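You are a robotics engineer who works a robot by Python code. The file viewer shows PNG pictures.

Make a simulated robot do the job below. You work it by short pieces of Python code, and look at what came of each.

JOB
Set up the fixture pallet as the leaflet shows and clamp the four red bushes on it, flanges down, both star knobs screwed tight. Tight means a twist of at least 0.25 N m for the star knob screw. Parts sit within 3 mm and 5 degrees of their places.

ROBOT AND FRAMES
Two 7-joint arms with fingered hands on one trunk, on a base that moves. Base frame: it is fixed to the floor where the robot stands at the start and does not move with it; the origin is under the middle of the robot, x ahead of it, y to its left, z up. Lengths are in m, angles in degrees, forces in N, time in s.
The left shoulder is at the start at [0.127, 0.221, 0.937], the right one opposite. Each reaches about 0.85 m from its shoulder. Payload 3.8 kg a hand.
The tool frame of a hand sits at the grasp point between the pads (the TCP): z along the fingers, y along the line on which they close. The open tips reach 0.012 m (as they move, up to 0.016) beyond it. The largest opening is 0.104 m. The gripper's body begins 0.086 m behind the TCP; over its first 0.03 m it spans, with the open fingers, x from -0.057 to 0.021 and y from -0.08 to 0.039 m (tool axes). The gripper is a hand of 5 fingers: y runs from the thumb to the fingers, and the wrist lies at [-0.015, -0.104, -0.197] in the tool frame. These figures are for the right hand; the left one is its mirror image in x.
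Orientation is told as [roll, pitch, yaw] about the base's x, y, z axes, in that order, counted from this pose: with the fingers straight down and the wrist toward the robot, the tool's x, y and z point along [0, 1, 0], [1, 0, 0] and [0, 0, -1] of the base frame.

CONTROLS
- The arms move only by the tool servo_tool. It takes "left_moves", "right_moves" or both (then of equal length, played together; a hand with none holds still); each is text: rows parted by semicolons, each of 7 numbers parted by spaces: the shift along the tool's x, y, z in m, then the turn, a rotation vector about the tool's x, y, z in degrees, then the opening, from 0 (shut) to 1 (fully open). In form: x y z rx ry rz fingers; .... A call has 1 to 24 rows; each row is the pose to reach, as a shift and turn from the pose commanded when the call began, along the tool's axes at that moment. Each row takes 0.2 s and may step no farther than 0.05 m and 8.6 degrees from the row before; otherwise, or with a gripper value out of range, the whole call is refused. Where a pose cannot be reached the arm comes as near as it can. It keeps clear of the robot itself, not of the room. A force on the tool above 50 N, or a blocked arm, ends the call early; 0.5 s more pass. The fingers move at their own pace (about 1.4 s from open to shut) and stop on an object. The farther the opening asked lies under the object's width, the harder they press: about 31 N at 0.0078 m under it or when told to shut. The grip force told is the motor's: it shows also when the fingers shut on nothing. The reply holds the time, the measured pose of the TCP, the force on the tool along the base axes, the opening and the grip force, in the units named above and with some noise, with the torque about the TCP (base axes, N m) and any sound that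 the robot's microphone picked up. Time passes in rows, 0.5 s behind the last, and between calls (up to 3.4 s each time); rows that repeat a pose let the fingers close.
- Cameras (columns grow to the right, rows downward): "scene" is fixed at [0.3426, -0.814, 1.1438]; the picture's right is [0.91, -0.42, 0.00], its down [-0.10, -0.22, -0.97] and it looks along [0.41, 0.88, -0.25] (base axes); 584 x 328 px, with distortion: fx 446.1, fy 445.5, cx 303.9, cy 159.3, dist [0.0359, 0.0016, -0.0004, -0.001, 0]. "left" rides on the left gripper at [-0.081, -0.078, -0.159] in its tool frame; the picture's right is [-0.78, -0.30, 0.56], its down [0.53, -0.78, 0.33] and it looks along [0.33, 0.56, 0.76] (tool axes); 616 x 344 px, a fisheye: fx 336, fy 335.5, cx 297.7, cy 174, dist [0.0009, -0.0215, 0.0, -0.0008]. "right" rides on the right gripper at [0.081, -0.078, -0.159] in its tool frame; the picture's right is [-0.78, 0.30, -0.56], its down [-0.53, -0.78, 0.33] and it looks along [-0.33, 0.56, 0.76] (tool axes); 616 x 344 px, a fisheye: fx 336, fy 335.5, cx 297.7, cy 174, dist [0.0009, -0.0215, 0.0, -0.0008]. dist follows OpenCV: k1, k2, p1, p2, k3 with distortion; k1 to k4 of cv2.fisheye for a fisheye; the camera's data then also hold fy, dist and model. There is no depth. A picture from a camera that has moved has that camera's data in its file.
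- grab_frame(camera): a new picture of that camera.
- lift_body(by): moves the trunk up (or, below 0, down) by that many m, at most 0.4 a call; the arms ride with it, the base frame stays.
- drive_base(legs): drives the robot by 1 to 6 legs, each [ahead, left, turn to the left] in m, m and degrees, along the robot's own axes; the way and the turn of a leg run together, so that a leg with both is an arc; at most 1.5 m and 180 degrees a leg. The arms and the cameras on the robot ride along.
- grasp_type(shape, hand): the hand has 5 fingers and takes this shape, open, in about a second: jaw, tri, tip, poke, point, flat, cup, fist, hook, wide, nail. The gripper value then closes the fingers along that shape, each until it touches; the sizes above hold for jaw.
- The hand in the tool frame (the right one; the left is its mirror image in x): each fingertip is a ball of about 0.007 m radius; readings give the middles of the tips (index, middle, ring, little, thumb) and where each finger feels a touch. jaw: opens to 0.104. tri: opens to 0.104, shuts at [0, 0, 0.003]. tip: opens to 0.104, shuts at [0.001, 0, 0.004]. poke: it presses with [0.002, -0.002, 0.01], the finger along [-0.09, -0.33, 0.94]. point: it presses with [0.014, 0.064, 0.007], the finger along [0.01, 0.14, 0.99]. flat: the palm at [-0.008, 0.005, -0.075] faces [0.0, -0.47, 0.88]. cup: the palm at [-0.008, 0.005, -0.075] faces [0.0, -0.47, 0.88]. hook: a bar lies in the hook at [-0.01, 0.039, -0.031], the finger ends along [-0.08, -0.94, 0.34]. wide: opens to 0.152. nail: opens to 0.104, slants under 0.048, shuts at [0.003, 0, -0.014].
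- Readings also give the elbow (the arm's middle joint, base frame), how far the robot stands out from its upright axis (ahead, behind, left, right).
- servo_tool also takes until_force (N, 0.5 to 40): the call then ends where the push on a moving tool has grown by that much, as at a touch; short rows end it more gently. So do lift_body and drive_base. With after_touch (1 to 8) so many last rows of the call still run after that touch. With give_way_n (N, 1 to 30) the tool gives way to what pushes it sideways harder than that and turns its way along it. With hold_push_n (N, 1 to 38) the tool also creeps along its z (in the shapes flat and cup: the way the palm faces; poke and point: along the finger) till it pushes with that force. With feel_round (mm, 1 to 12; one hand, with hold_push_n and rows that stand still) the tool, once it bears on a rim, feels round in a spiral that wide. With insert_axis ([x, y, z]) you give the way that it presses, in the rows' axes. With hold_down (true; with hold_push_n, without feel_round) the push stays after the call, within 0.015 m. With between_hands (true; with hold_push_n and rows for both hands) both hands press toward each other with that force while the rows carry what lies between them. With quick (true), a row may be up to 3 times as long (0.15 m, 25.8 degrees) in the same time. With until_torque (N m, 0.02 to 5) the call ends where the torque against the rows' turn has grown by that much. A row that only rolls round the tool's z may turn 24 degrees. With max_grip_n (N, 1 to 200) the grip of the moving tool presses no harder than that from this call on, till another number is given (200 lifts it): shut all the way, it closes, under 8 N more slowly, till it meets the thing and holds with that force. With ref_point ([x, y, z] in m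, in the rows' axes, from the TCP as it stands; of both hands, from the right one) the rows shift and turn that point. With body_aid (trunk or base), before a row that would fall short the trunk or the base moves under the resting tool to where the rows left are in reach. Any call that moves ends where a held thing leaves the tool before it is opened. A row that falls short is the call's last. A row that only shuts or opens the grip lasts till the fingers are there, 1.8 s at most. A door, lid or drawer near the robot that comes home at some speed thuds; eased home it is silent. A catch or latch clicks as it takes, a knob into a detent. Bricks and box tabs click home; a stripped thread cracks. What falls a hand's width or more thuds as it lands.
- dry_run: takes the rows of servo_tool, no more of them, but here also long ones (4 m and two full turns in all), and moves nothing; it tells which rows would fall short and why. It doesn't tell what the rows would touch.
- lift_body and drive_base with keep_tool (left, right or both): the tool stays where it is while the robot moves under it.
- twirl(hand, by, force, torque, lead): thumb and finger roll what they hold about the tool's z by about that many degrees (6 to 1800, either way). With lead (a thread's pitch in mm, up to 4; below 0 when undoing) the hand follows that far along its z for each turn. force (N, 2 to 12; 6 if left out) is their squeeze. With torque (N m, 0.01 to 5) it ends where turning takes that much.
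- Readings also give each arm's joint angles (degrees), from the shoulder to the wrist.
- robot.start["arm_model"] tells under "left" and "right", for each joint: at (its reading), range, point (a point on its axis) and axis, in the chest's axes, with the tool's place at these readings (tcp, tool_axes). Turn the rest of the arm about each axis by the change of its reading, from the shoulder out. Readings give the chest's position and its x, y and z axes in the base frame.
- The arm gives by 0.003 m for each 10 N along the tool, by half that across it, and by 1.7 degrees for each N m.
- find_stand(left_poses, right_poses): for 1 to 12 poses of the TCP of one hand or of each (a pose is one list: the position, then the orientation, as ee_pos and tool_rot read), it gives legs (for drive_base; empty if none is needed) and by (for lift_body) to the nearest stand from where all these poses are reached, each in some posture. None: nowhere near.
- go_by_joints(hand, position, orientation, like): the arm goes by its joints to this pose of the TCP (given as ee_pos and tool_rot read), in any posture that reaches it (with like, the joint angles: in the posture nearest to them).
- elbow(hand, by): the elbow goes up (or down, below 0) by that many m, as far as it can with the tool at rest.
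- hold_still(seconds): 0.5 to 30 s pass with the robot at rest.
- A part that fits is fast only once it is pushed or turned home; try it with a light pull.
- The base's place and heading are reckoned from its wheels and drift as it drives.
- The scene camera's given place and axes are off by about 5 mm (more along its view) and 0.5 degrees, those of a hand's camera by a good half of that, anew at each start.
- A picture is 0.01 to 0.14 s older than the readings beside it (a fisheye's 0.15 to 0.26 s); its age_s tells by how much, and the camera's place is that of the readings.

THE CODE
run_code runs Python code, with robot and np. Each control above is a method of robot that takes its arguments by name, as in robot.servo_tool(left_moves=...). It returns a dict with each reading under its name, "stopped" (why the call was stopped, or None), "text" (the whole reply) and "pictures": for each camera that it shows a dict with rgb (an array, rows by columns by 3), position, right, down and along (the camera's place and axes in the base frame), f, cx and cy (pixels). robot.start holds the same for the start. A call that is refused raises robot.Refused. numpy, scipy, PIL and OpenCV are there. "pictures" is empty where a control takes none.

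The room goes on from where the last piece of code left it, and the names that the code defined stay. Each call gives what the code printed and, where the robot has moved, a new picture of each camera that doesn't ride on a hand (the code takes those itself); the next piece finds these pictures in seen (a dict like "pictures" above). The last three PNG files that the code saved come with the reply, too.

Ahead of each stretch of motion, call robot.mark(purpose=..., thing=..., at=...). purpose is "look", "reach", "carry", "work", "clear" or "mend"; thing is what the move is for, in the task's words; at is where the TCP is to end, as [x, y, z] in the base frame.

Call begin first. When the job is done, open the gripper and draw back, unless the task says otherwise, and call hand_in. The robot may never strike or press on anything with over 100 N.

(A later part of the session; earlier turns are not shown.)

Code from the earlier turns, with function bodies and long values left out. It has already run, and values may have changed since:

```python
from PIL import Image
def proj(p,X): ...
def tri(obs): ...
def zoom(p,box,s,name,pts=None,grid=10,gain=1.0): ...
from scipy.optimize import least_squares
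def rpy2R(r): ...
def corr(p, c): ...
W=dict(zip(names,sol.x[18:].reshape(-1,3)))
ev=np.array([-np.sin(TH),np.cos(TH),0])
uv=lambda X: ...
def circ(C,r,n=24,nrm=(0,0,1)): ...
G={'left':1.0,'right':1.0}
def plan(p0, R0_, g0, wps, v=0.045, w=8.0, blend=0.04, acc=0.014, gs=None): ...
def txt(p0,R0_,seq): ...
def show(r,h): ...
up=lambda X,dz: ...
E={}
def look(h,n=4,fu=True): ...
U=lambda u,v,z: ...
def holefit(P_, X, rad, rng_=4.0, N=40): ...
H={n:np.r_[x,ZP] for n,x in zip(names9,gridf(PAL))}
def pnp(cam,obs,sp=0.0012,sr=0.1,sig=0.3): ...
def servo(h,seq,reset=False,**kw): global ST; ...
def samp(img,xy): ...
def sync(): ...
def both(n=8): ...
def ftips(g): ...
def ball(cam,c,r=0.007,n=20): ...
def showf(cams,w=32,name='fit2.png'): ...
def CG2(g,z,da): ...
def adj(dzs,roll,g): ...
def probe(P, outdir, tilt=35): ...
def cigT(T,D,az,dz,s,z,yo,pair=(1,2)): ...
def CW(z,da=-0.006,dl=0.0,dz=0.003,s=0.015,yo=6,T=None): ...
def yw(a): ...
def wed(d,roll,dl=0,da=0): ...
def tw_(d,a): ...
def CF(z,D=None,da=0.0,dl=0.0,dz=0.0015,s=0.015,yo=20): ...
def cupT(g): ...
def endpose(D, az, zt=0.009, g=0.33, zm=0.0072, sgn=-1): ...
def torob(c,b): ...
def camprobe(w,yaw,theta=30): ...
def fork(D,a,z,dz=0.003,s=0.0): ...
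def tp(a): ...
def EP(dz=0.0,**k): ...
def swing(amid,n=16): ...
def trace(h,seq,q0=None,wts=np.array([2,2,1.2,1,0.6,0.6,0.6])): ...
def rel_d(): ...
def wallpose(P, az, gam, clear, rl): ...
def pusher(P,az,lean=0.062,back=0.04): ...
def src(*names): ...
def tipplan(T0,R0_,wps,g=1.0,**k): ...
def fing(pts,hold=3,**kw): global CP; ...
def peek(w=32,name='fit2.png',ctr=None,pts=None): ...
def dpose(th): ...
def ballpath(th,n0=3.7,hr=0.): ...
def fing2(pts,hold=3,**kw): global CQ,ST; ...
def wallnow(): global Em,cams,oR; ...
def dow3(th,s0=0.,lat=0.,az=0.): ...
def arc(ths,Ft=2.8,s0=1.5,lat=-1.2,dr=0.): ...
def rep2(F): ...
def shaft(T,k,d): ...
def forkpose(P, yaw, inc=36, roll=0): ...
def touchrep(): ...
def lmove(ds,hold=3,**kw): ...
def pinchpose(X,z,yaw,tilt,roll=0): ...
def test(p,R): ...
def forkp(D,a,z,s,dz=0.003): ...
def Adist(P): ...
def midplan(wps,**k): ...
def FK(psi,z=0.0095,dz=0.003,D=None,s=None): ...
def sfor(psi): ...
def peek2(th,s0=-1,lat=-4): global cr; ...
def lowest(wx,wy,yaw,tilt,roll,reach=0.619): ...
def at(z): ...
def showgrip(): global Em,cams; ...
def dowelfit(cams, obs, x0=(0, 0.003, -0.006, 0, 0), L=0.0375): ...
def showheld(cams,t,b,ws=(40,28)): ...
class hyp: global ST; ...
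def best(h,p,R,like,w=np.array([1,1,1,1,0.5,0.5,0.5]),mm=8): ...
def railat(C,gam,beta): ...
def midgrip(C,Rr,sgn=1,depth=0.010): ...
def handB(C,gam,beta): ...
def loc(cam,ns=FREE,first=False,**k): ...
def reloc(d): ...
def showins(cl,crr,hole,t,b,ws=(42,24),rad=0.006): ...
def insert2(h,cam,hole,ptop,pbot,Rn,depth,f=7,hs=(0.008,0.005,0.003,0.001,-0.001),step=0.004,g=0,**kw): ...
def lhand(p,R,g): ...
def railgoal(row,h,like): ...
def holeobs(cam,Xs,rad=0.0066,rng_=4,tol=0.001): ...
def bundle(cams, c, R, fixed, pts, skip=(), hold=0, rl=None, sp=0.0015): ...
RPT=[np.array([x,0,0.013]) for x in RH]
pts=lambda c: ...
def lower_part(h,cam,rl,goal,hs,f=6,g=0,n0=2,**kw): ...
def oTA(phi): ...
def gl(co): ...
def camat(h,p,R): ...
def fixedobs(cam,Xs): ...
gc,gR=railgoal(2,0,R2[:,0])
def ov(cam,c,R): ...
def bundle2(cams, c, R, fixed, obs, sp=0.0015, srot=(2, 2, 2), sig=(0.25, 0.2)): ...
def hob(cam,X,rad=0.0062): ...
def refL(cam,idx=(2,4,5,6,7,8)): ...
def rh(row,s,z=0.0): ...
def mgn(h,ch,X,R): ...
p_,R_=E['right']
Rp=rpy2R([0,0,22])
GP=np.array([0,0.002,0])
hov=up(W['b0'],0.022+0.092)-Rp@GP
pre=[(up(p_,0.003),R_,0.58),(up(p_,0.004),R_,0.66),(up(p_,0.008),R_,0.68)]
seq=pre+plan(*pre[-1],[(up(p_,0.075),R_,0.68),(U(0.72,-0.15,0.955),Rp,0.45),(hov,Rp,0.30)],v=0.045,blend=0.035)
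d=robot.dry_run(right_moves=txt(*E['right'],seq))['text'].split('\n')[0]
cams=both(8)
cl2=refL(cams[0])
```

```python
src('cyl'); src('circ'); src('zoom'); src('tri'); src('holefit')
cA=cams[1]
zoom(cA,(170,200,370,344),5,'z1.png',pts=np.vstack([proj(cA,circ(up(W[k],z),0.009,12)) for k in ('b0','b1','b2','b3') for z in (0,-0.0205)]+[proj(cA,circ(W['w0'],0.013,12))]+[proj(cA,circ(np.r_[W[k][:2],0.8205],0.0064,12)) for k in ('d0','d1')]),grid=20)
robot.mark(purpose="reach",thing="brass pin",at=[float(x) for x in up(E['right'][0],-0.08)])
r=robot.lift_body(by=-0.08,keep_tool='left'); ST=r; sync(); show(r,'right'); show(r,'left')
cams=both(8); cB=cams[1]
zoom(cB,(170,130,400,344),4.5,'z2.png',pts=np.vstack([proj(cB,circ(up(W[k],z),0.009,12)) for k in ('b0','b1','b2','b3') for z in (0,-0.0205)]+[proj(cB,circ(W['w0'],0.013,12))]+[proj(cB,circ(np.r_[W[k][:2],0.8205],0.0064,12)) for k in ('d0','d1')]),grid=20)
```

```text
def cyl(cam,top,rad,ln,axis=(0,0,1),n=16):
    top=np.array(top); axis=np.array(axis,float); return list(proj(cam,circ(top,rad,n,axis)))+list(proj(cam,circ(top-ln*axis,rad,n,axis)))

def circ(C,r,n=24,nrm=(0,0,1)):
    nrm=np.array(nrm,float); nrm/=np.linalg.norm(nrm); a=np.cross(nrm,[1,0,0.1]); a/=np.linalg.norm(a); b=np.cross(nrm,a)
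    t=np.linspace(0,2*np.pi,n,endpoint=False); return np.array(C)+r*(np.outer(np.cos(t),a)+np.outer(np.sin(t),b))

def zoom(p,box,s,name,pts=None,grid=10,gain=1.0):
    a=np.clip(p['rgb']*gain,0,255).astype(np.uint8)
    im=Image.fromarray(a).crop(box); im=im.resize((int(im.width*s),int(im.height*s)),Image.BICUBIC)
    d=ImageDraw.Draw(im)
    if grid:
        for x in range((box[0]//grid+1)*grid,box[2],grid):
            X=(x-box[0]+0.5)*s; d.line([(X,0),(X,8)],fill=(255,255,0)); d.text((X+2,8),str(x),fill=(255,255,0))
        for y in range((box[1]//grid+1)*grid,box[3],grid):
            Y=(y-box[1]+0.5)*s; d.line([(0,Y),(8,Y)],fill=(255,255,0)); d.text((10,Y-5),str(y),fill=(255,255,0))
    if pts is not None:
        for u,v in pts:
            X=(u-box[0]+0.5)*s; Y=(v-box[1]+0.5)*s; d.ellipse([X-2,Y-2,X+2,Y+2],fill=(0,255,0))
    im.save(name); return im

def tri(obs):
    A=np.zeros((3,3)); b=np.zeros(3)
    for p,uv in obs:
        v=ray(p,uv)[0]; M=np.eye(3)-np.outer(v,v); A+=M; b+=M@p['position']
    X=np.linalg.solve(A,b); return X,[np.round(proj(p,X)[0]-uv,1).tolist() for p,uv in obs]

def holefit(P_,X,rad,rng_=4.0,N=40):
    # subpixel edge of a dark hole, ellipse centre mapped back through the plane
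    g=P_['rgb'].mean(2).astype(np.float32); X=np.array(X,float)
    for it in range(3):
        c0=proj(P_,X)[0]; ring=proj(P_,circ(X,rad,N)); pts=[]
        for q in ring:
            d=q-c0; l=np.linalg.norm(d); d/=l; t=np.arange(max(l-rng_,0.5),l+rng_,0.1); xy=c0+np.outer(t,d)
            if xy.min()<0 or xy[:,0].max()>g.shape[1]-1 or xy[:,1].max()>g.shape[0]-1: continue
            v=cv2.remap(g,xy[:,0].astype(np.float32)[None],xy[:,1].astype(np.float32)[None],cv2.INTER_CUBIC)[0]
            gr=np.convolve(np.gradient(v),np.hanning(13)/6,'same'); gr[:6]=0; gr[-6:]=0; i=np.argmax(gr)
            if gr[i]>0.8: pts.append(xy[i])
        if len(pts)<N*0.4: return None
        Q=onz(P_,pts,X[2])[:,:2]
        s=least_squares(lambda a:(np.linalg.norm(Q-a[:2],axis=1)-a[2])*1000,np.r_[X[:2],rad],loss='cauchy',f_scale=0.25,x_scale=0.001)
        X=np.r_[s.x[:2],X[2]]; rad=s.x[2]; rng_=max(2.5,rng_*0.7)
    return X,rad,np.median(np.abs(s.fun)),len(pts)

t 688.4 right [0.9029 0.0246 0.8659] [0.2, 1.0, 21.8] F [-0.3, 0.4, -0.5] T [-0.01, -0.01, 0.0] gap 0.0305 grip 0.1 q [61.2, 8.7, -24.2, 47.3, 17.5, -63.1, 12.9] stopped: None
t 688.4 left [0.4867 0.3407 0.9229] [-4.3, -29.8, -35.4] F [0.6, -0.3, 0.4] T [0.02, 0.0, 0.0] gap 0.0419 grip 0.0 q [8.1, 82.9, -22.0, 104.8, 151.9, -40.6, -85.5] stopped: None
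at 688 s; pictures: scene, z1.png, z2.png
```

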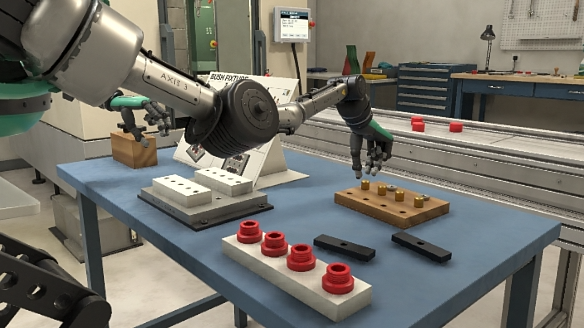

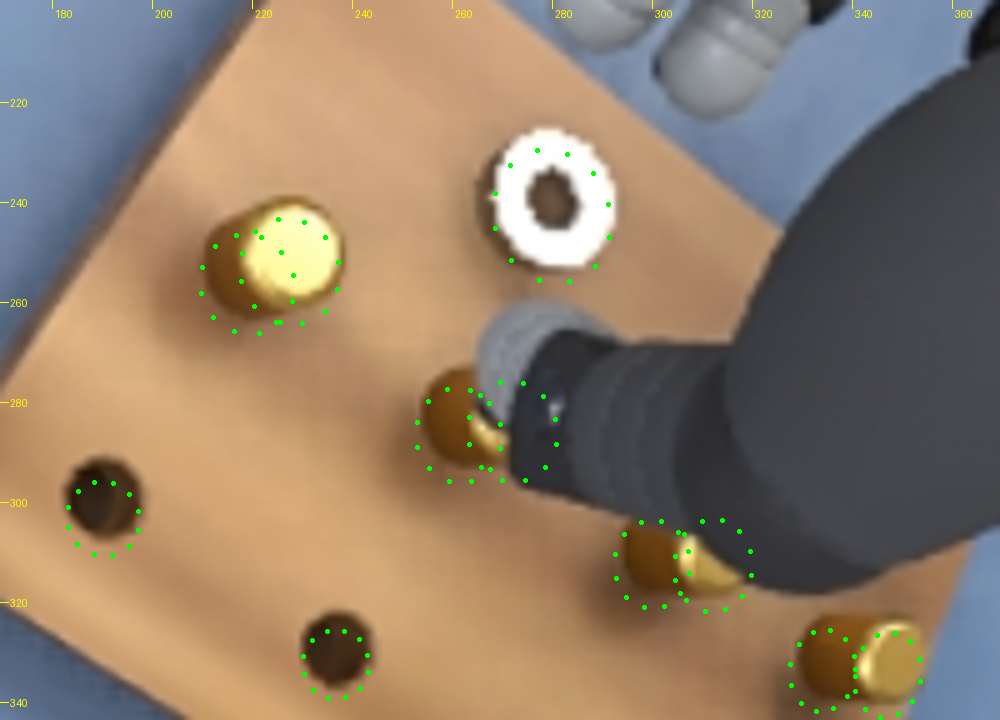

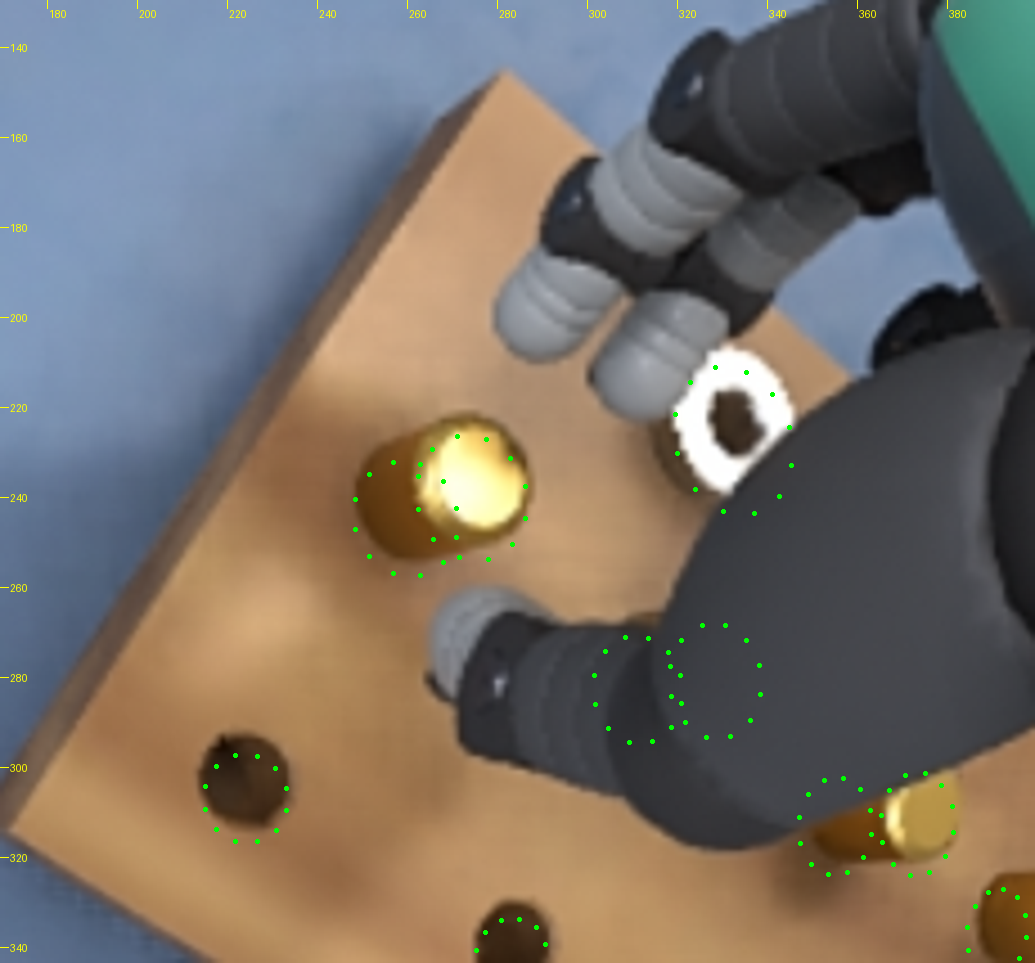

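```python
from scipy.spatial import ConvexHull
def ringpts(top,ax,z,r,th):
    ax=ax/np.linalg.norm(ax); a=np.cross(ax,[1,0,0.1]); a/=np.linalg.norm(a); b=np.cross(ax,a)
    return top+np.outer(z,ax)+r[:,None]*(np.outer(np.cos(th),a)+np.outer(np.sin(th),b))
def silh(cam,top,ax,prof,n=48,ns=5):
    # prof: [(z,r)] convex body; gives (ring a, ring b, frac, angle) samples on its outline and outward normals
    th=np.linspace(0,2*np.pi,n,endpoint=False); I=np.repeat(np.arange(len(prof)),n); T=np.tile(th,len(prof)); pr=np.array(prof)
    px=proj(cam,ringpts(top,ax,pr[I,0],pr[I,1],T)); hv=ConvexHull(px).vertices; out=[]; N=[]
    for k in range(len(hv)):
        i,j=hv[k],hv[(k+1)%len(hv)]; d=px[j]-px[i]; l=np.linalg.norm(d); nr=np.array([d[1],-d[0]])/l
        m=max(1,int(l/1.5)) if I[i]!=I[j] else 1
        for f in (np.arange(m)+0.5)/m:
            dt=(T[j]-T[i]+np.pi)%(2*np.pi)-np.pi; out.append((I[i],I[j],f,T[i]+dt*f)); N.append(nr)
    return np.array(out),np.array(N)
def fitrev(cams,top,prof,ax=(0,0,1),rings=(),dims=None,pri=(0.004,0.004,0.0002,0.002,0.002),dpri=0.001,rngs=(6,4,2.5,2),excl=None,name=None,thr=8,sil=True,sc=8):
    # prof(d)->[(z,r)], rings(d)->[(z,r)] full visible rings; d = dimension corrections
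    top0=np.array(top,float); ax0=np.array(ax,float); nd=dims or 0; x=np.zeros(5+nd)
    pf=prof if callable(prof) else (lambda d:prof); rf=rings if callable(rings) else (lambda d:rings)
    def st(x):
        a=ax0+np.r_[x[3:5],0]; return top0+x[:3],a/np.linalg.norm(a)
    def P3(x,s):
        t,a=st(x); pr=np.array(list(pf(x[5:]))+list(rf(x[5:]))); i=s[:,0].astype(int); j=s[:,1].astype(int); f=s[:,2]
        return ringpts(t,a,pr[i,0]*(1-f)+pr[j,0]*f,pr[i,1]*(1-f)+pr[j,1]*f,s[:,3])
    for rg in rngs:
        t,a=st(x); dat=[]
        for ci,cam in enumerate(cams):
            img=cam['rgb'].astype(np.float32); npf=len(pf(x[5:]))
            if sil: s,nr=silh(cam,t,a,pf(x[5:]))
            else: s,nr=np.zeros((0,4)),np.zeros((0,2))
            for k in range(len(rf(x[5:]))):
                th=np.linspace(0,2*np.pi,40,endpoint=False); s2=np.c_[np.full(40,npf+k),np.full(40,npf+k),np.zeros(40),th]
                q=proj(cam,P3(x,s2)); tg=np.roll(q,-1,0)-np.roll(q,1,0); tg/=np.linalg.norm(tg,axis=1,keepdims=True); s=np.vstack([s,s2]); nr=np.vstack([nr,np.c_[tg[:,1],-tg[:,0]]])
            u0=proj(cam,P3(x,s)); ok=(u0[:,0]>rg+2)&(u0[:,0]<img.shape[1]-rg-3)&(u0[:,1]>rg+2)&(u0[:,1]<img.shape[0]-rg-3)
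            if excl is not None: ok&=~excl(ci,u0)
            s_=np.arange(-rg-1,rg+1.01,0.25); xy=u0[:,None]+s_[None,:,None]*nr[:,None]; pr=samp(img,xy)
            gr=np.linalg.norm(pr[:,6:]-pr[:,:-6],axis=2); sm=s_[3:-3]; scv=np.minimum(gr,60)**0.5*np.exp(-(sm/(1.3*rg))**2/2)+gr*1e-3; i=scv.argmax(1); ar=np.arange(len(i))
            for _ in range(6):
                ip=np.minimum(i+1,len(sm)-1); im=np.maximum(i-1,0); i=np.where(gr[ar,ip]>gr[ar,i],ip,np.where(gr[ar,im]>gr[ar,i],im,i))
            ok&=(gr[ar,i]>thr)&(i>0)&(i<len(sm)-1); dat.append((s[ok],u0[ok]+sm[i[ok],None]*nr[ok],nr[ok]))
        pv=np.r_[pri,np.ones(nd)*dpri]
        def res(x): return np.concatenate([((proj(cam,P3(x,s))-u_)*n_).sum(1)/0.5 for cam,(s,u_,n_) in zip(cams,dat) if len(s)]+[x/pv])
        so=least_squares(res,x,x_scale=np.r_[[.001]*3,[.03]*2,[.001]*nd],loss='cauchy',f_scale=max(1,rg/3)); x=so.x
    t,a=st(x); r_=np.abs(so.fun[:-len(x)])*0.5
    print('fitrev: shift',(x[:3]*1000).round(1),'tilt',np.degrees(x[3:5]).round(1),'dims',(x[5:]*1000).round(2),'n',len(r_),'inl',(r_<0.6).sum())
    if name:
        ims=[]
        for cam,(s,u_,n_) in zip(cams,dat):
            if not len(s): continue
            pp=proj(cam,P3(x,s)); lo=np.maximum(pp.min(0)-14,0).astype(int); hi=np.minimum(pp.max(0)+14,cam['rgb'].shape[1::-1]).astype(int)
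            ims.append(zoom(cam,(lo[0],lo[1],hi[0],hi[1]),min(sc,620/max(hi-lo)),name,pts=pp,grid=20))
        cv_=Image.new('RGB',(sum(i.width for i in ims),max(i.height for i in ims))); xx=0
        for i in ims: cv_.paste(i,(xx,0)); xx+=i.width
        cv_.save(name)
    return t,a,x[5:]
pinprof=lambda d:[(-0.0012,0.009+d[0]),(-0.020+d[1],0.009+d[0]),(0,0.0078+d[0])]
t0=W['b0']+np.array([0.002,0.002,0])
t1,a1,d1=fitrev([cA,cB],t0,pinprof,dims=2,pri=(0.004,0.004,0.003,0.005,0.005),name='fit.png'); print(t1,uv(t1))
for cam in (cA,cB):
    f=holefit(cam,np.r_[W['d0'][:2],0.8205]+np.array([0.002,0.003,0]),0.0066,5); print(f)
print(tri([(cam,proj(cam,holefit(cam,np.r_[W['d0'][:2],0.8205]+np.array([0.002,0.003,0]),0.0066,5)[0])[0]) for cam in (cA,cB)]))
```

```text
fitrev: shift [ 0.8 -0.5 -3.2] tilt [-0.1 -0.1] dims [0.7  2.83] n 117 inl 98
[0.9085 0.0265 0.8379] [ 0.8757 -0.2433  0.8379]
(array([0.8597, 0.0154, 0.8205]), np.float64(0.006803233025162973), np.float64(0.18226242674929422), 40)
(array([0.8587, 0.0149, 0.8205]), np.float64(0.006805228344155619), np.float64(0.11796826330122802), 40)
(array([0.8599, 0.0144, 0.8176]), [[-0.0, 0.6], [0.0, -0.8]])
at 688 s; pictures: fit.png
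```

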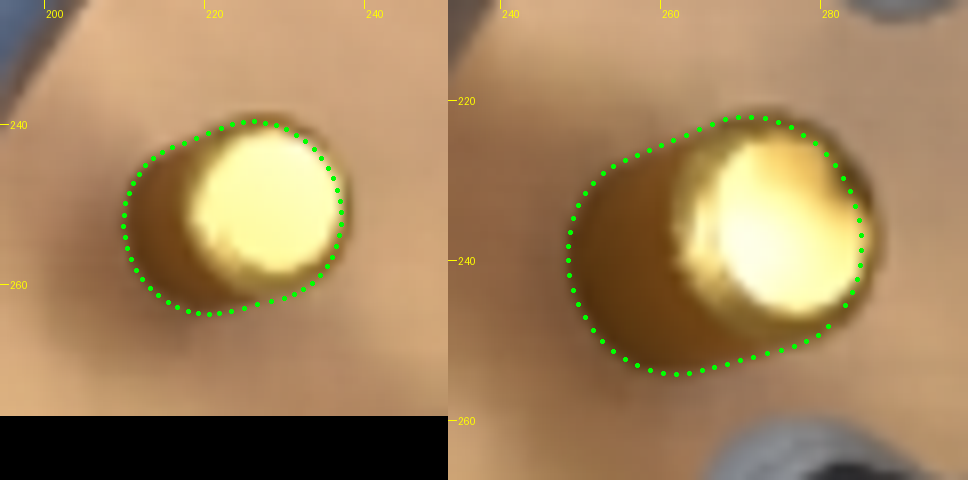

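```python
pinprof=lambda d:[(-0.0015,0.0095+d[0]),(-0.021+d[1],0.0095+d[0])]
pinring=lambda d:[(0,0.0078+d[2])]
t0=np.r_[t1[:2],0.8415]
t1,a1,d1=fitrev([cA,cB],t0,pinprof,rings=pinring,dims=3,pri=(0.002,0.002,0.002,0.005,0.005),rngs=(2.5,2,1.5),name='fit.png'); print(t1,uv(t1))
print(E['right'], E['right'][1].T@(t1-E['right'][0]))
```

```text
fitrev: shift [ 0.7 -0.2 -1.1] tilt [0.3 0. ] dims [ 0.23 -0.07 -0.53] n 194 inl 173
[0.9092 0.0263 0.8404] [ 0.8763 -0.2437  0.8404]
(array([0.903 , 0.025 , 0.8662]), array([[-0.3714,  0.9283, -0.0164],
       [ 0.9285,  0.3714, -0.0022],
       [ 0.004 , -0.0161, -0.9999]])) [-0.0012  0.0066  0.0257]
at 688 s; pictures: fit.png
```

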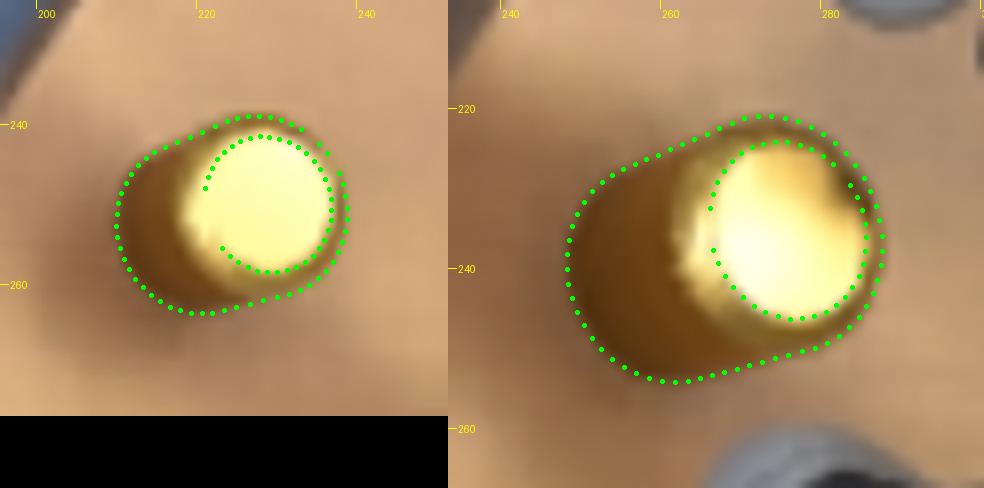

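```python
PINP=[(-0.0015,0.0097),(-0.021,0.0097)]; PINR=[(0,0.0073)]
dW=t1-W['b0']; dW[2]=0
for k in ('b0','b1','b2','b3','w0','w1','d0','d1','d2','d3'): W[k]=W[k]+dW
for k in ('b0','b1','b2','b3'): W[k][2]=t1[2]
Rp=rpy2R([0,0,22])
def railh(row,i): 
    c_,R_=railgoal(row,0,np.r_[ev[:2],0]); return c_+R_@RPT[i]   # i=0 right end ... 4 left end
for row,nm in ((0,'n'),(2,'f')):
    for i in range(5): H[nm+str(i)]=railh(row,i)
def carryseq(p0,R0_,tg,Rt,zt,via=(0.72,-0.15),pre=(0.003,0.008,0.015,0.024),g=0,v=0.045):
    pr=[(up(p0,z),R0_,g) for z in pre]
    wps=[(np.r_[p0[:2],zt],R0_,g)]+([(U(via[0],via[1],zt),None,g)] if via else [])+[(np.r_[tg[:2],max(zt,tg[2]+0.004)],Rt,g),(tg,Rt,g)]
    return pr+plan(*pr[-1],wps,v=v,blend=0.03)
pgr=up(t1,-0.005)-Rp@GP
tg=up(H['f3'],0.036+0.016)-Rp@GP
sq=carryseq(pgr,Rp,tg,Rp,0.925); print(len(sq))
print(robot.dry_run(right_moves=txt(*E['right'],[(pgr,Rp,0.3)]+sq))['text'].split('\n')[0])
for (q,m),s in zip(trace('right',sq[::3]+sq[-1:]),sq[::3]+sq[-1:]): print(uv(s[0]).round(3),q.round(0),round(m),best('right',s[0],s[1],q,mm=2)[2].round(3))
print(ST['right_elbow'],uv(np.array(ST['right_elbow'])))
```

```text
17
every row is in reach
[ 0.874 -0.244  0.838] [ 61.   8. -25.  43.  17. -57.  12.] 31 [ 0.531 -0.193  1.041]
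[ 0.874 -0.244  0.859] [ 61.   8. -25.  46.  17. -61.  13.] 31 [ 0.533 -0.196  1.043]
[ 0.855 -0.232  0.924] [ 60.  10. -23.  60.  16. -73.  15.] 33 [ 0.533 -0.204  1.039]
[ 0.751 -0.169  0.925] [ 47.  14. -32.  91.  14. -87.  31.] 28 [ 0.499 -0.235  0.987]
[ 0.678 -0.073  0.925] [ 47.   9. -45.  98.   9. -95.  45.] 20 [ 0.489 -0.207  0.982]
[0.629 0.014 0.917] [ 49.  -1. -55.  93.   5. -98.  55.] 17 [ 0.473 -0.155  0.988]
[0.629 0.015 0.904] [ 49.  -1. -55.  92.   4. -96.  56.] 19 [ 0.469 -0.158  0.983]
[0.5349, -0.1992, 1.0427] [ 0.4521 -0.3485  1.0427]
at 688 s; pictures: scene
```

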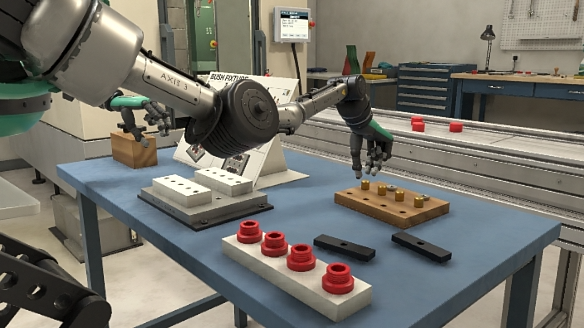

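```python
def grasp(pg,Rg,g0,grip,thing,h='right',shut=0.0):
    robot.mark(purpose="reach",thing=thing,at=[float(x) for x in pg])
    p0,R0_=E[h]; mid_=np.r_[pg[:2],pg[2]+0.7*(p0[2]-pg[2])]
    sq=plan(p0,R0_,G[h],[(mid_,Rg,g0),(pg,Rg,g0)],acc=0.006,v=0.02,blend=0.004)+[(pg,Rg,shut)]
    r=servo(h,sq,max_grip_n=grip); print(ST[h+'_fingertips']); return r
r=grasp(pgr,Rp,0.30,10,'brass pin')
cR=look('right',6); tp,ap,_=fitrev([cR],t1,PINP,rings=PINR,rngs=(3,2,1.5),name='fit.png'); print('pin in tool',(cR['tool'][1].T@(tp-cR['tool'][0])*1000).round(1))
```

```text
t 690.3 right [0.9081 0.0245 0.8356] [-0.3, 0.0, 22.2] F [-0.9, -0.8, 4.0] T [-0.02, 0.07, -0.01] gap 0.0177 grip 0.2 q [60.9, 7.6, -24.6, 41.8, 16.9, -56.9, 12.0] stopped: None
    right_touch: [[0.006, 0.0079, 0.0029], -, -, -, [0.0041, -0.0204, 0.0115]]
    right joints allow a turn about the tool's z of: [40.0, -30.0]
    meas-aim mm [ 0.8 -1.1  0.2] deg [-0.28 -0.11  0.2 ] meas-chain [ 0.8 -1.1  0.2]
[[0.009, 0.0123, 0.0038], [-0.0088, 0.014, 0.0038], [-0.0256, -0.0069, -0.0546], [-0.0358, -0.008, -0.0618], [-0.0002, -0.0182, 0.0031]]
fitrev: shift [-0.2 -1.3  0. ] tilt [-0.  0.] dims [] n 108 inl 89
pin in tool [-0.4  1.1 -4.9]
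at 690 s; pictures: scene, fit.png
```

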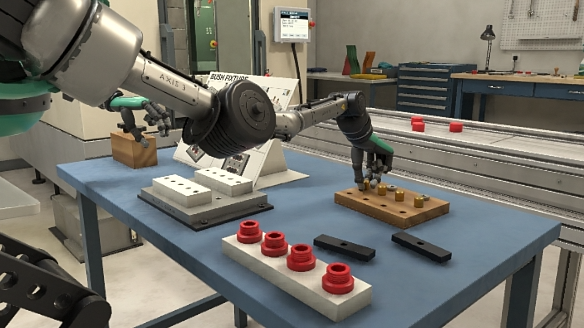

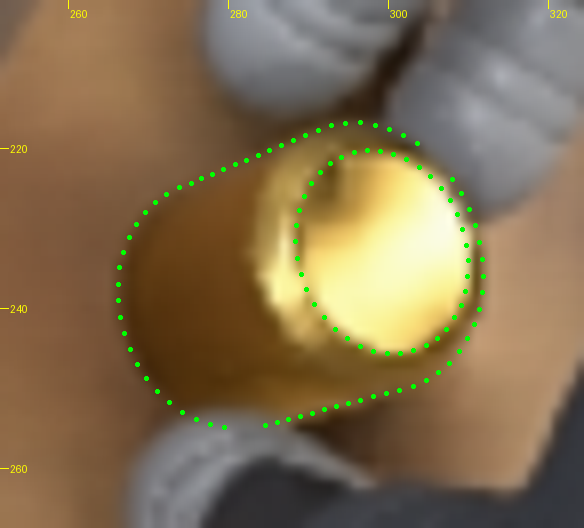

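```python
r=robot.grab_frame(camera='right'); print(r['text'][:1500])
cR=look('right',4); zoom(cR,(220,170,380,320),6,'z1.png',grid=20)
```

```text
taken
at 690 s; pictures: z1.png
```

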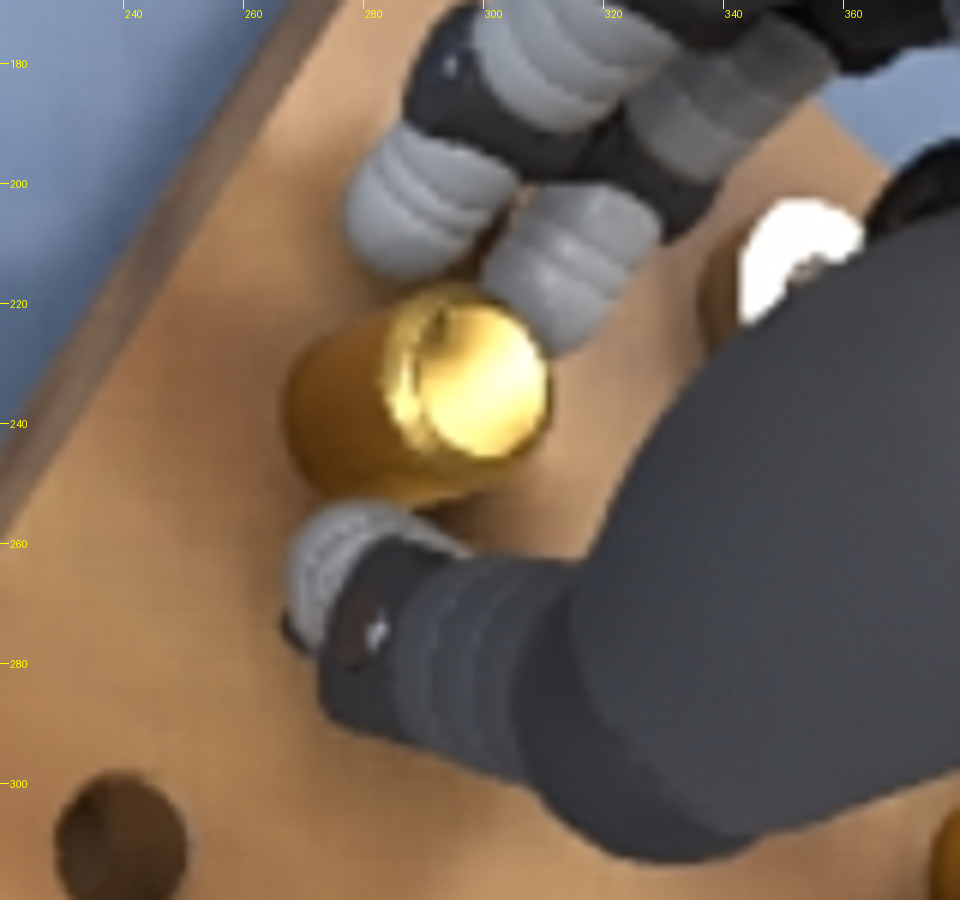

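```python
p_,R_=E['right']; q_=up(p_,0.003)
r=servo('right',[(q_,R_,0),(q_,R_,0),(q_,R_,0)],max_grip_n=10); print(ST['right_fingertips'])
cR=look('right',4); zoom(cR,(220,170,380,320),6,'z1.png',grid=20)
```

```text
t 691.4 right [0.9084 0.0242 0.8376] [-0.2, 0.2, 22.2] F [-0.1, 0.2, -1.0] T [-0.03, 0.01, -0.02] gap 0.0092 grip 6.9 q [61.0, 7.6, -24.7, 42.0, 16.8, -57.2, 12.1] stopped: None
    right_mean force: [0.14, -0.1, -0.53]
    right_touch: [[0.007, 0.0074, 0.0043], [-0.0041, 0.006, 0.0037], -, -, [0.0009, -0.0106, 0.0028]]
    right joints allow a turn about the tool's z of: [40.0, -30.0]
    meas-aim mm [ 0.5 -0.7 -0.9] deg [-0.14  0.2   0.09] meas-chain [ 1.1 -1.4 -0.8]
[[0.0087, 0.0126, 0.0041], [-0.008, 0.0097, 0.0041], [-0.0248, -0.0071, -0.06], [-0.0359, -0.0062, -0.0673], [0.0002, -0.0152, 0.0029]]
at 691 s; pictures: scene, z1.png
```

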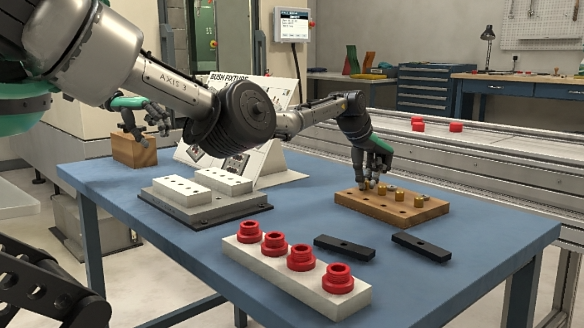

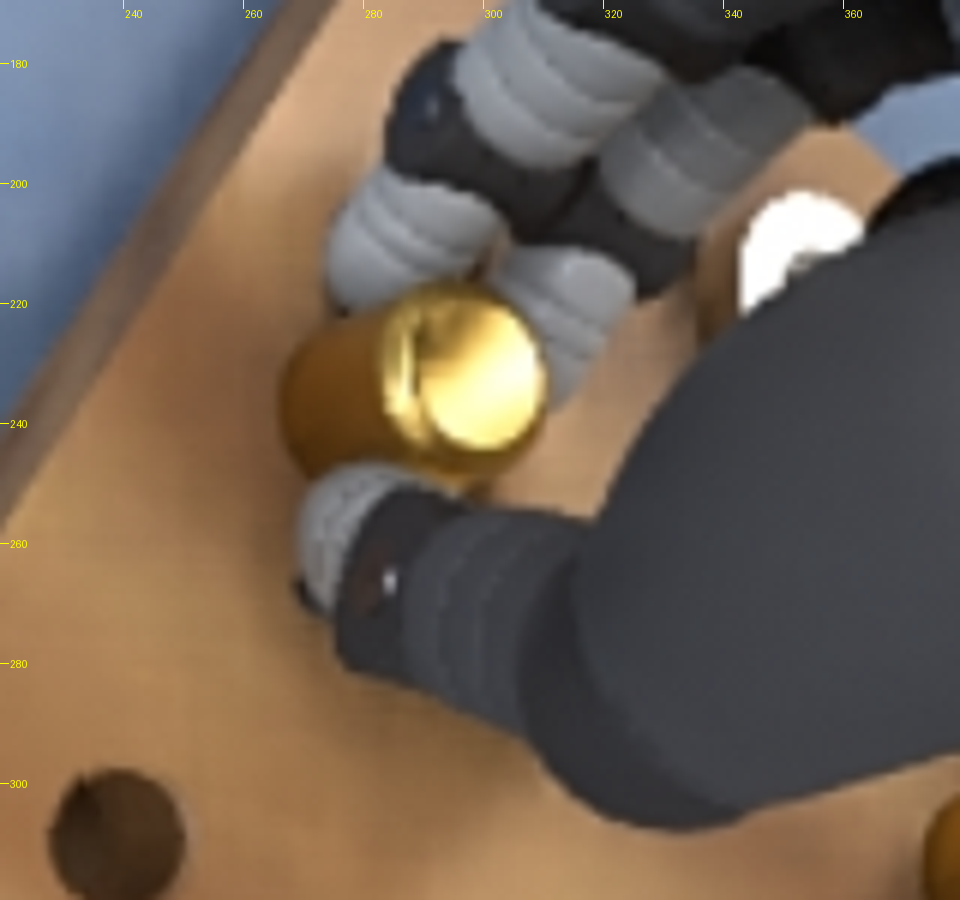

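```python
GPn=np.array([0.002,-0.001,0])
tg=up(H['f3'],0.034+0.016)-Rp@GPn
sq=carryseq(*E['right'],tg,Rp,0.925)
robot.mark(purpose="carry",thing="brass pin",at=[float(x) for x in tg])
r=servo('right',sq); print(ST['right_fingertips'],ST['right_elbow'])
cams=both(8)
Image.fromarray(np.hstack([c_['rgb'] for c_ in cams]).astype(np.uint8)).resize((1848,516)).save('b.png')
zoom(cams[0],(310,50,510,240),5,'z0.png',grid=20); zoom(cams[1],(130,130,400,344),4,'z1.png',grid=20)
```

```text
t 695.0 right [0.5994 0.1976 0.901 ] [0.2, 0.1, 22.0] F [0.8, -0.3, -0.3] T [0.02, 0.0, 0.01] gap 0.0091 grip 10.7 q [52.5, 2.3, -59.4, 92.2, 9.8, -95.0, 59.9] stopped: None
    right_touch: [[0.0063, 0.0088, 0.0039], [-0.0053, 0.0059, 0.005], -, -, [0.0012, -0.0087, 0.0031]]
    right joints allow a turn about the tool's z of: [40.0, -140.0]
    meas-aim mm [-1.1 -1.7 -1.1] deg [ 0.15  0.17 -0.  ] meas-chain [-0.7 -3.  -2.3]
[[0.0097, 0.0133, 0.0041], [-0.0098, 0.0084, 0.004], [-0.0254, -0.0039, -0.0646], [-0.0366, -0.0051, -0.0702], [0.001, -0.0143, 0.0032]] [0.4893, -0.1711, 0.9965]
at 695 s; pictures: scene, b.png, z0.png, z1.png
```

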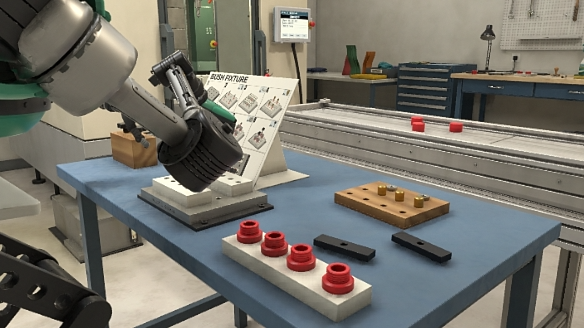

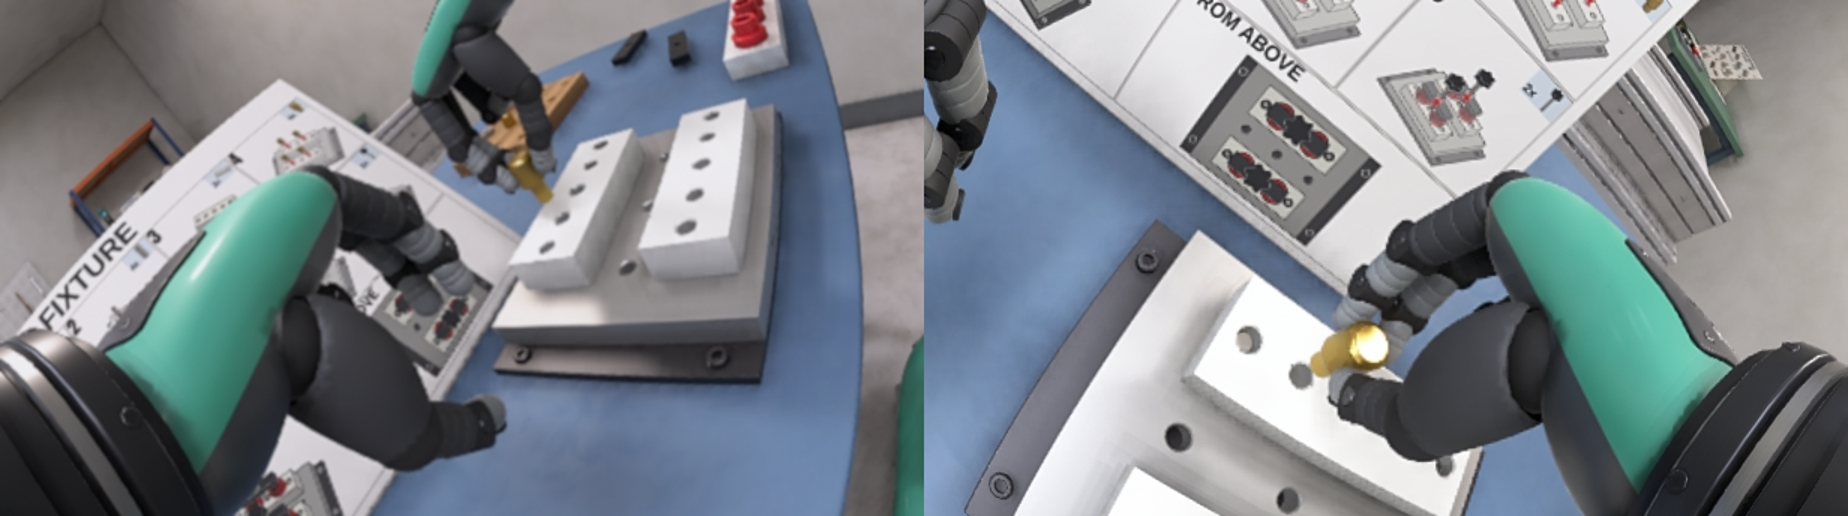

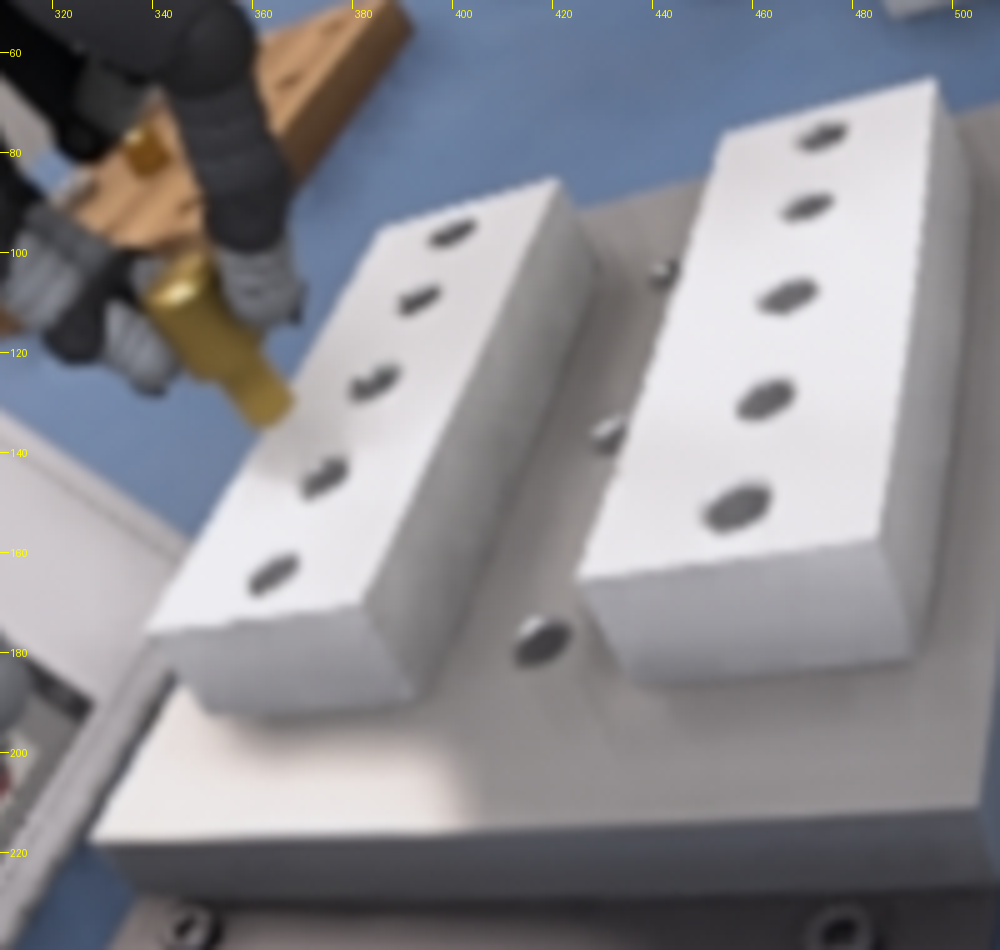

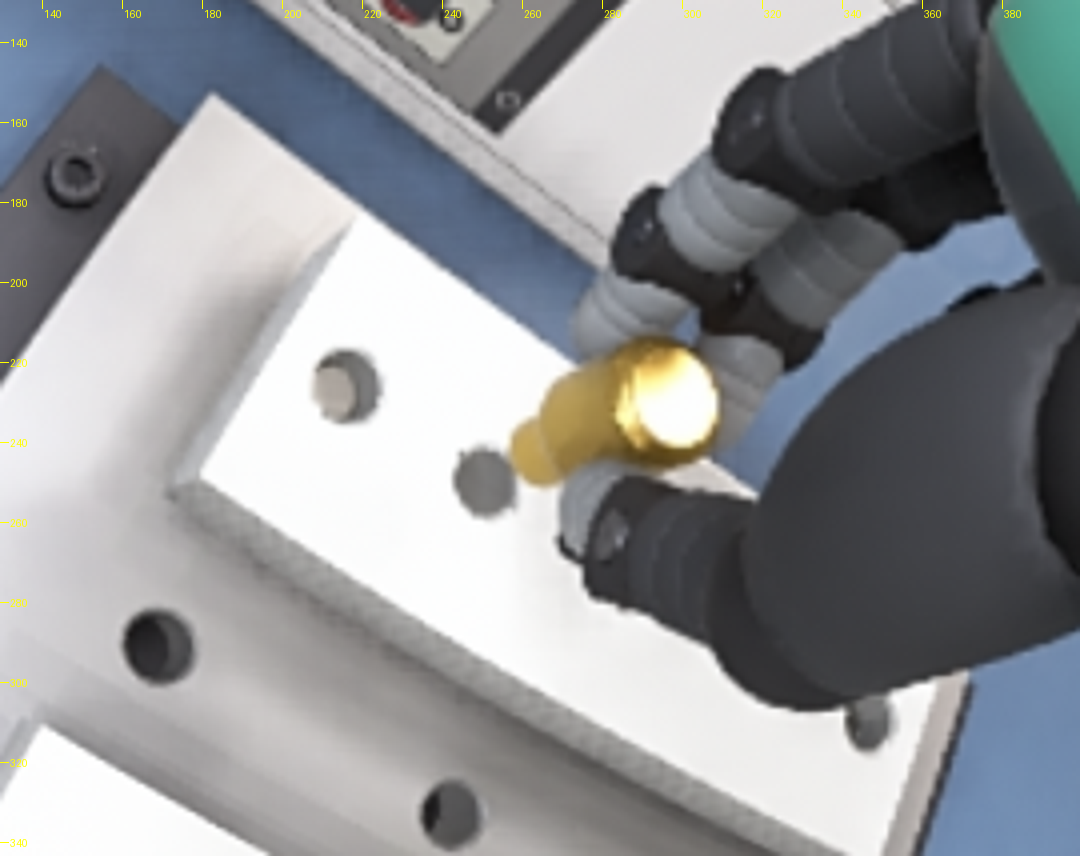

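```python
def hobs(cam,ns,rad,rng_=4,tol=0.0011,mx=0.6,v=True):
    ob=[]
    for n in ns:
        X=H[n]; u_=proj(cam,X)[0]
        if not(10<u_[0]<605 and 10<u_[1]<334): continue
        f=holefit(cam,X,rad,rng_)
        good=bool(f) and abs(f[1]-rad)<tol and f[3]>=34 and f[2]<mx and np.linalg.norm(f[0]-X)<0.006
        if v and f: print('  ',n,((f[0]-X)*1000).round(1)[:2],round(f[1]*1000,1),round(f[2],2),f[3],'' if good else 'x')
        if good: ob.append((n,proj(cam,f[0])[0]))
    return ob
def loc2(cam,ns,rad,v=False,sp=0.002,sr=0.2,rng0=5,**k):
    c1=cam
    for it in range(2):
        ob=hobs(c1,ns,rad,rng0 if it==0 else 3,v=v and it==1,**k)
        if len(ob)==0: print('no holes'); return cam,[]
        c1=pnp(cam,[(H[n],u_) for n,u_ in ob],sp=sp,sr=sr)
    return c1,ob
cL,obL=loc2(cams[0],['f0','f1','f2','f3','f4','n0','n1','n2','n3','n4'],0.0057,v=True)
cR,obR=loc2(cams[1],['f0','f3','f4','h11','h12'],0.0064,v=True)
def res(x):
    a,b=corr(cL,x[:6]),corr(cR,x[6:12]); out=[x[:3]/0.002,x[3:6]/np.radians(0.2),x[6:9]/0.002,x[9:12]/np.radians(0.2),[x[12]/0.003]]
    for cam,ob in ((a,obL),(b,obR)):
        for n,u_ in ob: out.append((proj(cam,up(H[n],x[12] if n[0]=='f' else 0))[0]-u_)/0.25)
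    return np.concatenate(out)
s=least_squares(res,np.zeros(13),x_scale=0.001); print('rail A dz mm',s.x[12]*1000,'sd',np.sqrt(np.linalg.inv(s.jac.T@s.jac)[12,12])*1000)
```

```text
pnp: tool shift mm [-1.4  4.2  1.3] rms px 0.22
   f0 [ 0.8 -0.2] 6.1 0.61 40 x
   f1 [ 0.3 -0.3] 5.2 0.32 40 
   f2 [ 0.4 -0.4] 6.3 0.36 40 
   f3 [ 0.  -0.5] 5.8 0.36 40 
   f4 [-0.6  0. ] 5.7 0.48 40 
   n0 [0.3 0.5] 5.7 0.46 40 
   n1 [0.3 0.5] 5.6 0.63 40 x
   n2 [-0.   0.1] 5.8 0.36 40 
   n3 [ 0.1 -0. ] 5.7 0.26 40 
   n4 [-0.3  0.2] 5.9 0.29 40 
pnp: tool shift mm [-1.6  4.3  1.3] rms px 0.2
pnp: tool shift mm [-0.4  3.2  6.4] rms px 0.37
   f0 [0.4 0.2] 6.3 0.16 34 
   f3 [-0.1 -0.5] 6.2 0.15 40 
   f4 [-0.  -0.2] 6.3 0.16 40 
   h11 [0.  0.3] 6.4 0.15 35 
   h12 [-0.2  0.3] 6.7 0.27 40 
pnp: tool shift mm [-0.4  3.2  6.4] rms px 0.38
rail A dz mm 0.815464461903093 sd 0.3289270838693452
at 695 s; pictures: none, as the robot has not moved
```

```python
from matplotlib.path import Path as _P
```

```text
Traceback (most recent call last):
  File "code370", line 1, in <module>
    from matplotlib.path import Path as _P
ModuleNotFoundError: No module named 'matplotlib'
at 695 s; pictures: none, as the robot has not moved
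```

```python
_silh1=silh if '_silh1' not in globals() else _silh1
def silh(cam,top,ax,prof,n=48,ns=5):
    # bodies are consecutive pairs of rings; the outline of their union
    prof=list(prof); S_=[];N_=[];hull=[];PX=[]
    for b in range(len(prof)//2):
        s,nr=_silh1(cam,top,ax,prof[2*b:2*b+2],n); pr=np.array(prof[2*b:2*b+2]); i=s[:,0].astype(int); j=s[:,1].astype(int); f=s[:,2]
        px=proj(cam,ringpts(top,ax,pr[i,0]*(1-f)+pr[j,0]*f,pr[i,1]*(1-f)+pr[j,1]*f,s[:,3])); s=s.copy(); s[:,:2]+=2*b
        S_.append(s);N_.append(nr);PX.append(px);hull.append(ConvexHull(px).equations)
    out=[];No=[]
    for b in range(len(S_)):
        ok=np.ones(len(S_[b]),bool)
        for k in range(len(S_)):
            if k!=b: ok&=(PX[b]@hull[k][:,:2].T+hull[k][:,2]).max(1)>1.0
        out.append(S_[b][ok]);No.append(N_[b][ok])
    return np.vstack(out),np.vstack(No)
pp2=lambda d:[(-0.0015,0.0097+d[0]),(-0.021+d[1],0.0097+d[0]),(-0.021+d[1],0.006+d[3]),(-0.038+d[2],0.006+d[3])]
p_,R_=cR['tool']; t0=p_+R_@np.array([0.002,0,-0.007])
t1,a1,d1=fitrev([cL,cR],t0,pp2,rings=lambda d:[],dims=4,dpri=np.array([0.0004,0.001,0.004,0.0004]),pri=(0.003,0.003,0.003,0.1,0.1),rngs=(5,3,2,1.5),name='fit.png',sc=10)
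print('top in tool',(R_.T@(t1-p_)*1000).round(1),'axis',a1.round(3),'bottom-hole',((t1-a1*(0.038-d1[2])-H['f3'])*1000).round(1))
```

```text
fitrev: shift [-2.3  2.8  2.9] tilt [-5.1  4.5] dims [-0.38 -4.99 -6.25 -0.38] n 165 inl 123
top in tool [ 5.5 -1.1 -9.8] axis [-0.089  0.078  0.993] bottom-hole [ 1.2  0.9 21.1]
at 695 s; pictures: fit.png
```

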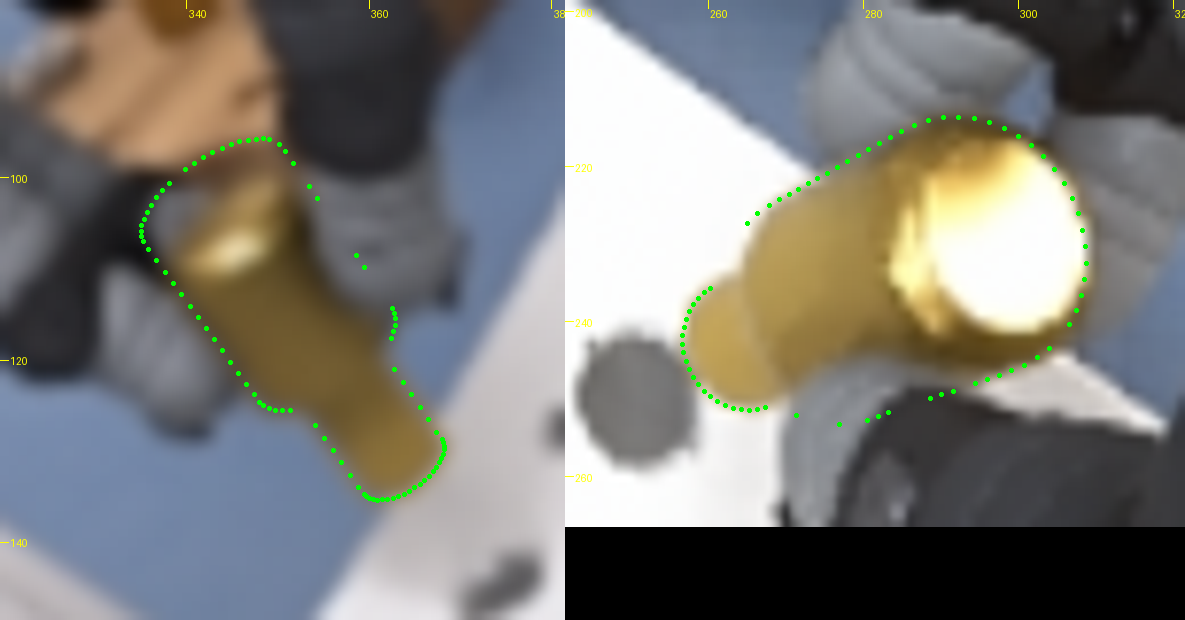

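```python
Xt,e1=tri([(cL,np.array([344.3,105.3])),(cR,np.array([299.3,229.3]))]); Xb,e2=tri([(cL,np.array([363.3,130.3])),(cR,np.array([264.8,243.]))]); print(e1,e2,np.linalg.norm(Xt-Xb),(R_.T@(Xt-p_)*1000).round(1))
a0=(Xt-Xb)/np.linalg.norm(Xt-Xb)
t1,a1,d1=fitrev([cL,cR],Xt,pp2,ax=a0,rings=lambda d:[],dims=4,dpri=np.array([0.0003,0.0007,0.002,0.0003]),pri=(0.001,0.001,0.001,0.05,0.05),rngs=(2,1.5,1.5),name='fit.png',sc=10)
print('top in tool',(R_.T@(t1-p_)*1000).round(1),'axis',a1.round(3),'bottom-hole',((t1-a1*(0.038-d1[2])-H['f3'])*1000).round(1))
```

```text
[[-0.0, 0.0], [0.0, 0.0]] [[-0.1, 0.1], [0.0, 0.2]] 0.03378280485406786 [-1.5  5.  -1.3]
fitrev: shift [ 0.3  0.6 -0.9] tilt [0.7 0.6] dims [ 0.06  1.31  2.46 -0.58] n 172 inl 121
top in tool [-1.1  5.5 -0.3] axis [ 0.171 -0.022  0.985] bottom-hole [-0.3  1.5 20.5]
at 695 s; pictures: fit.png
```

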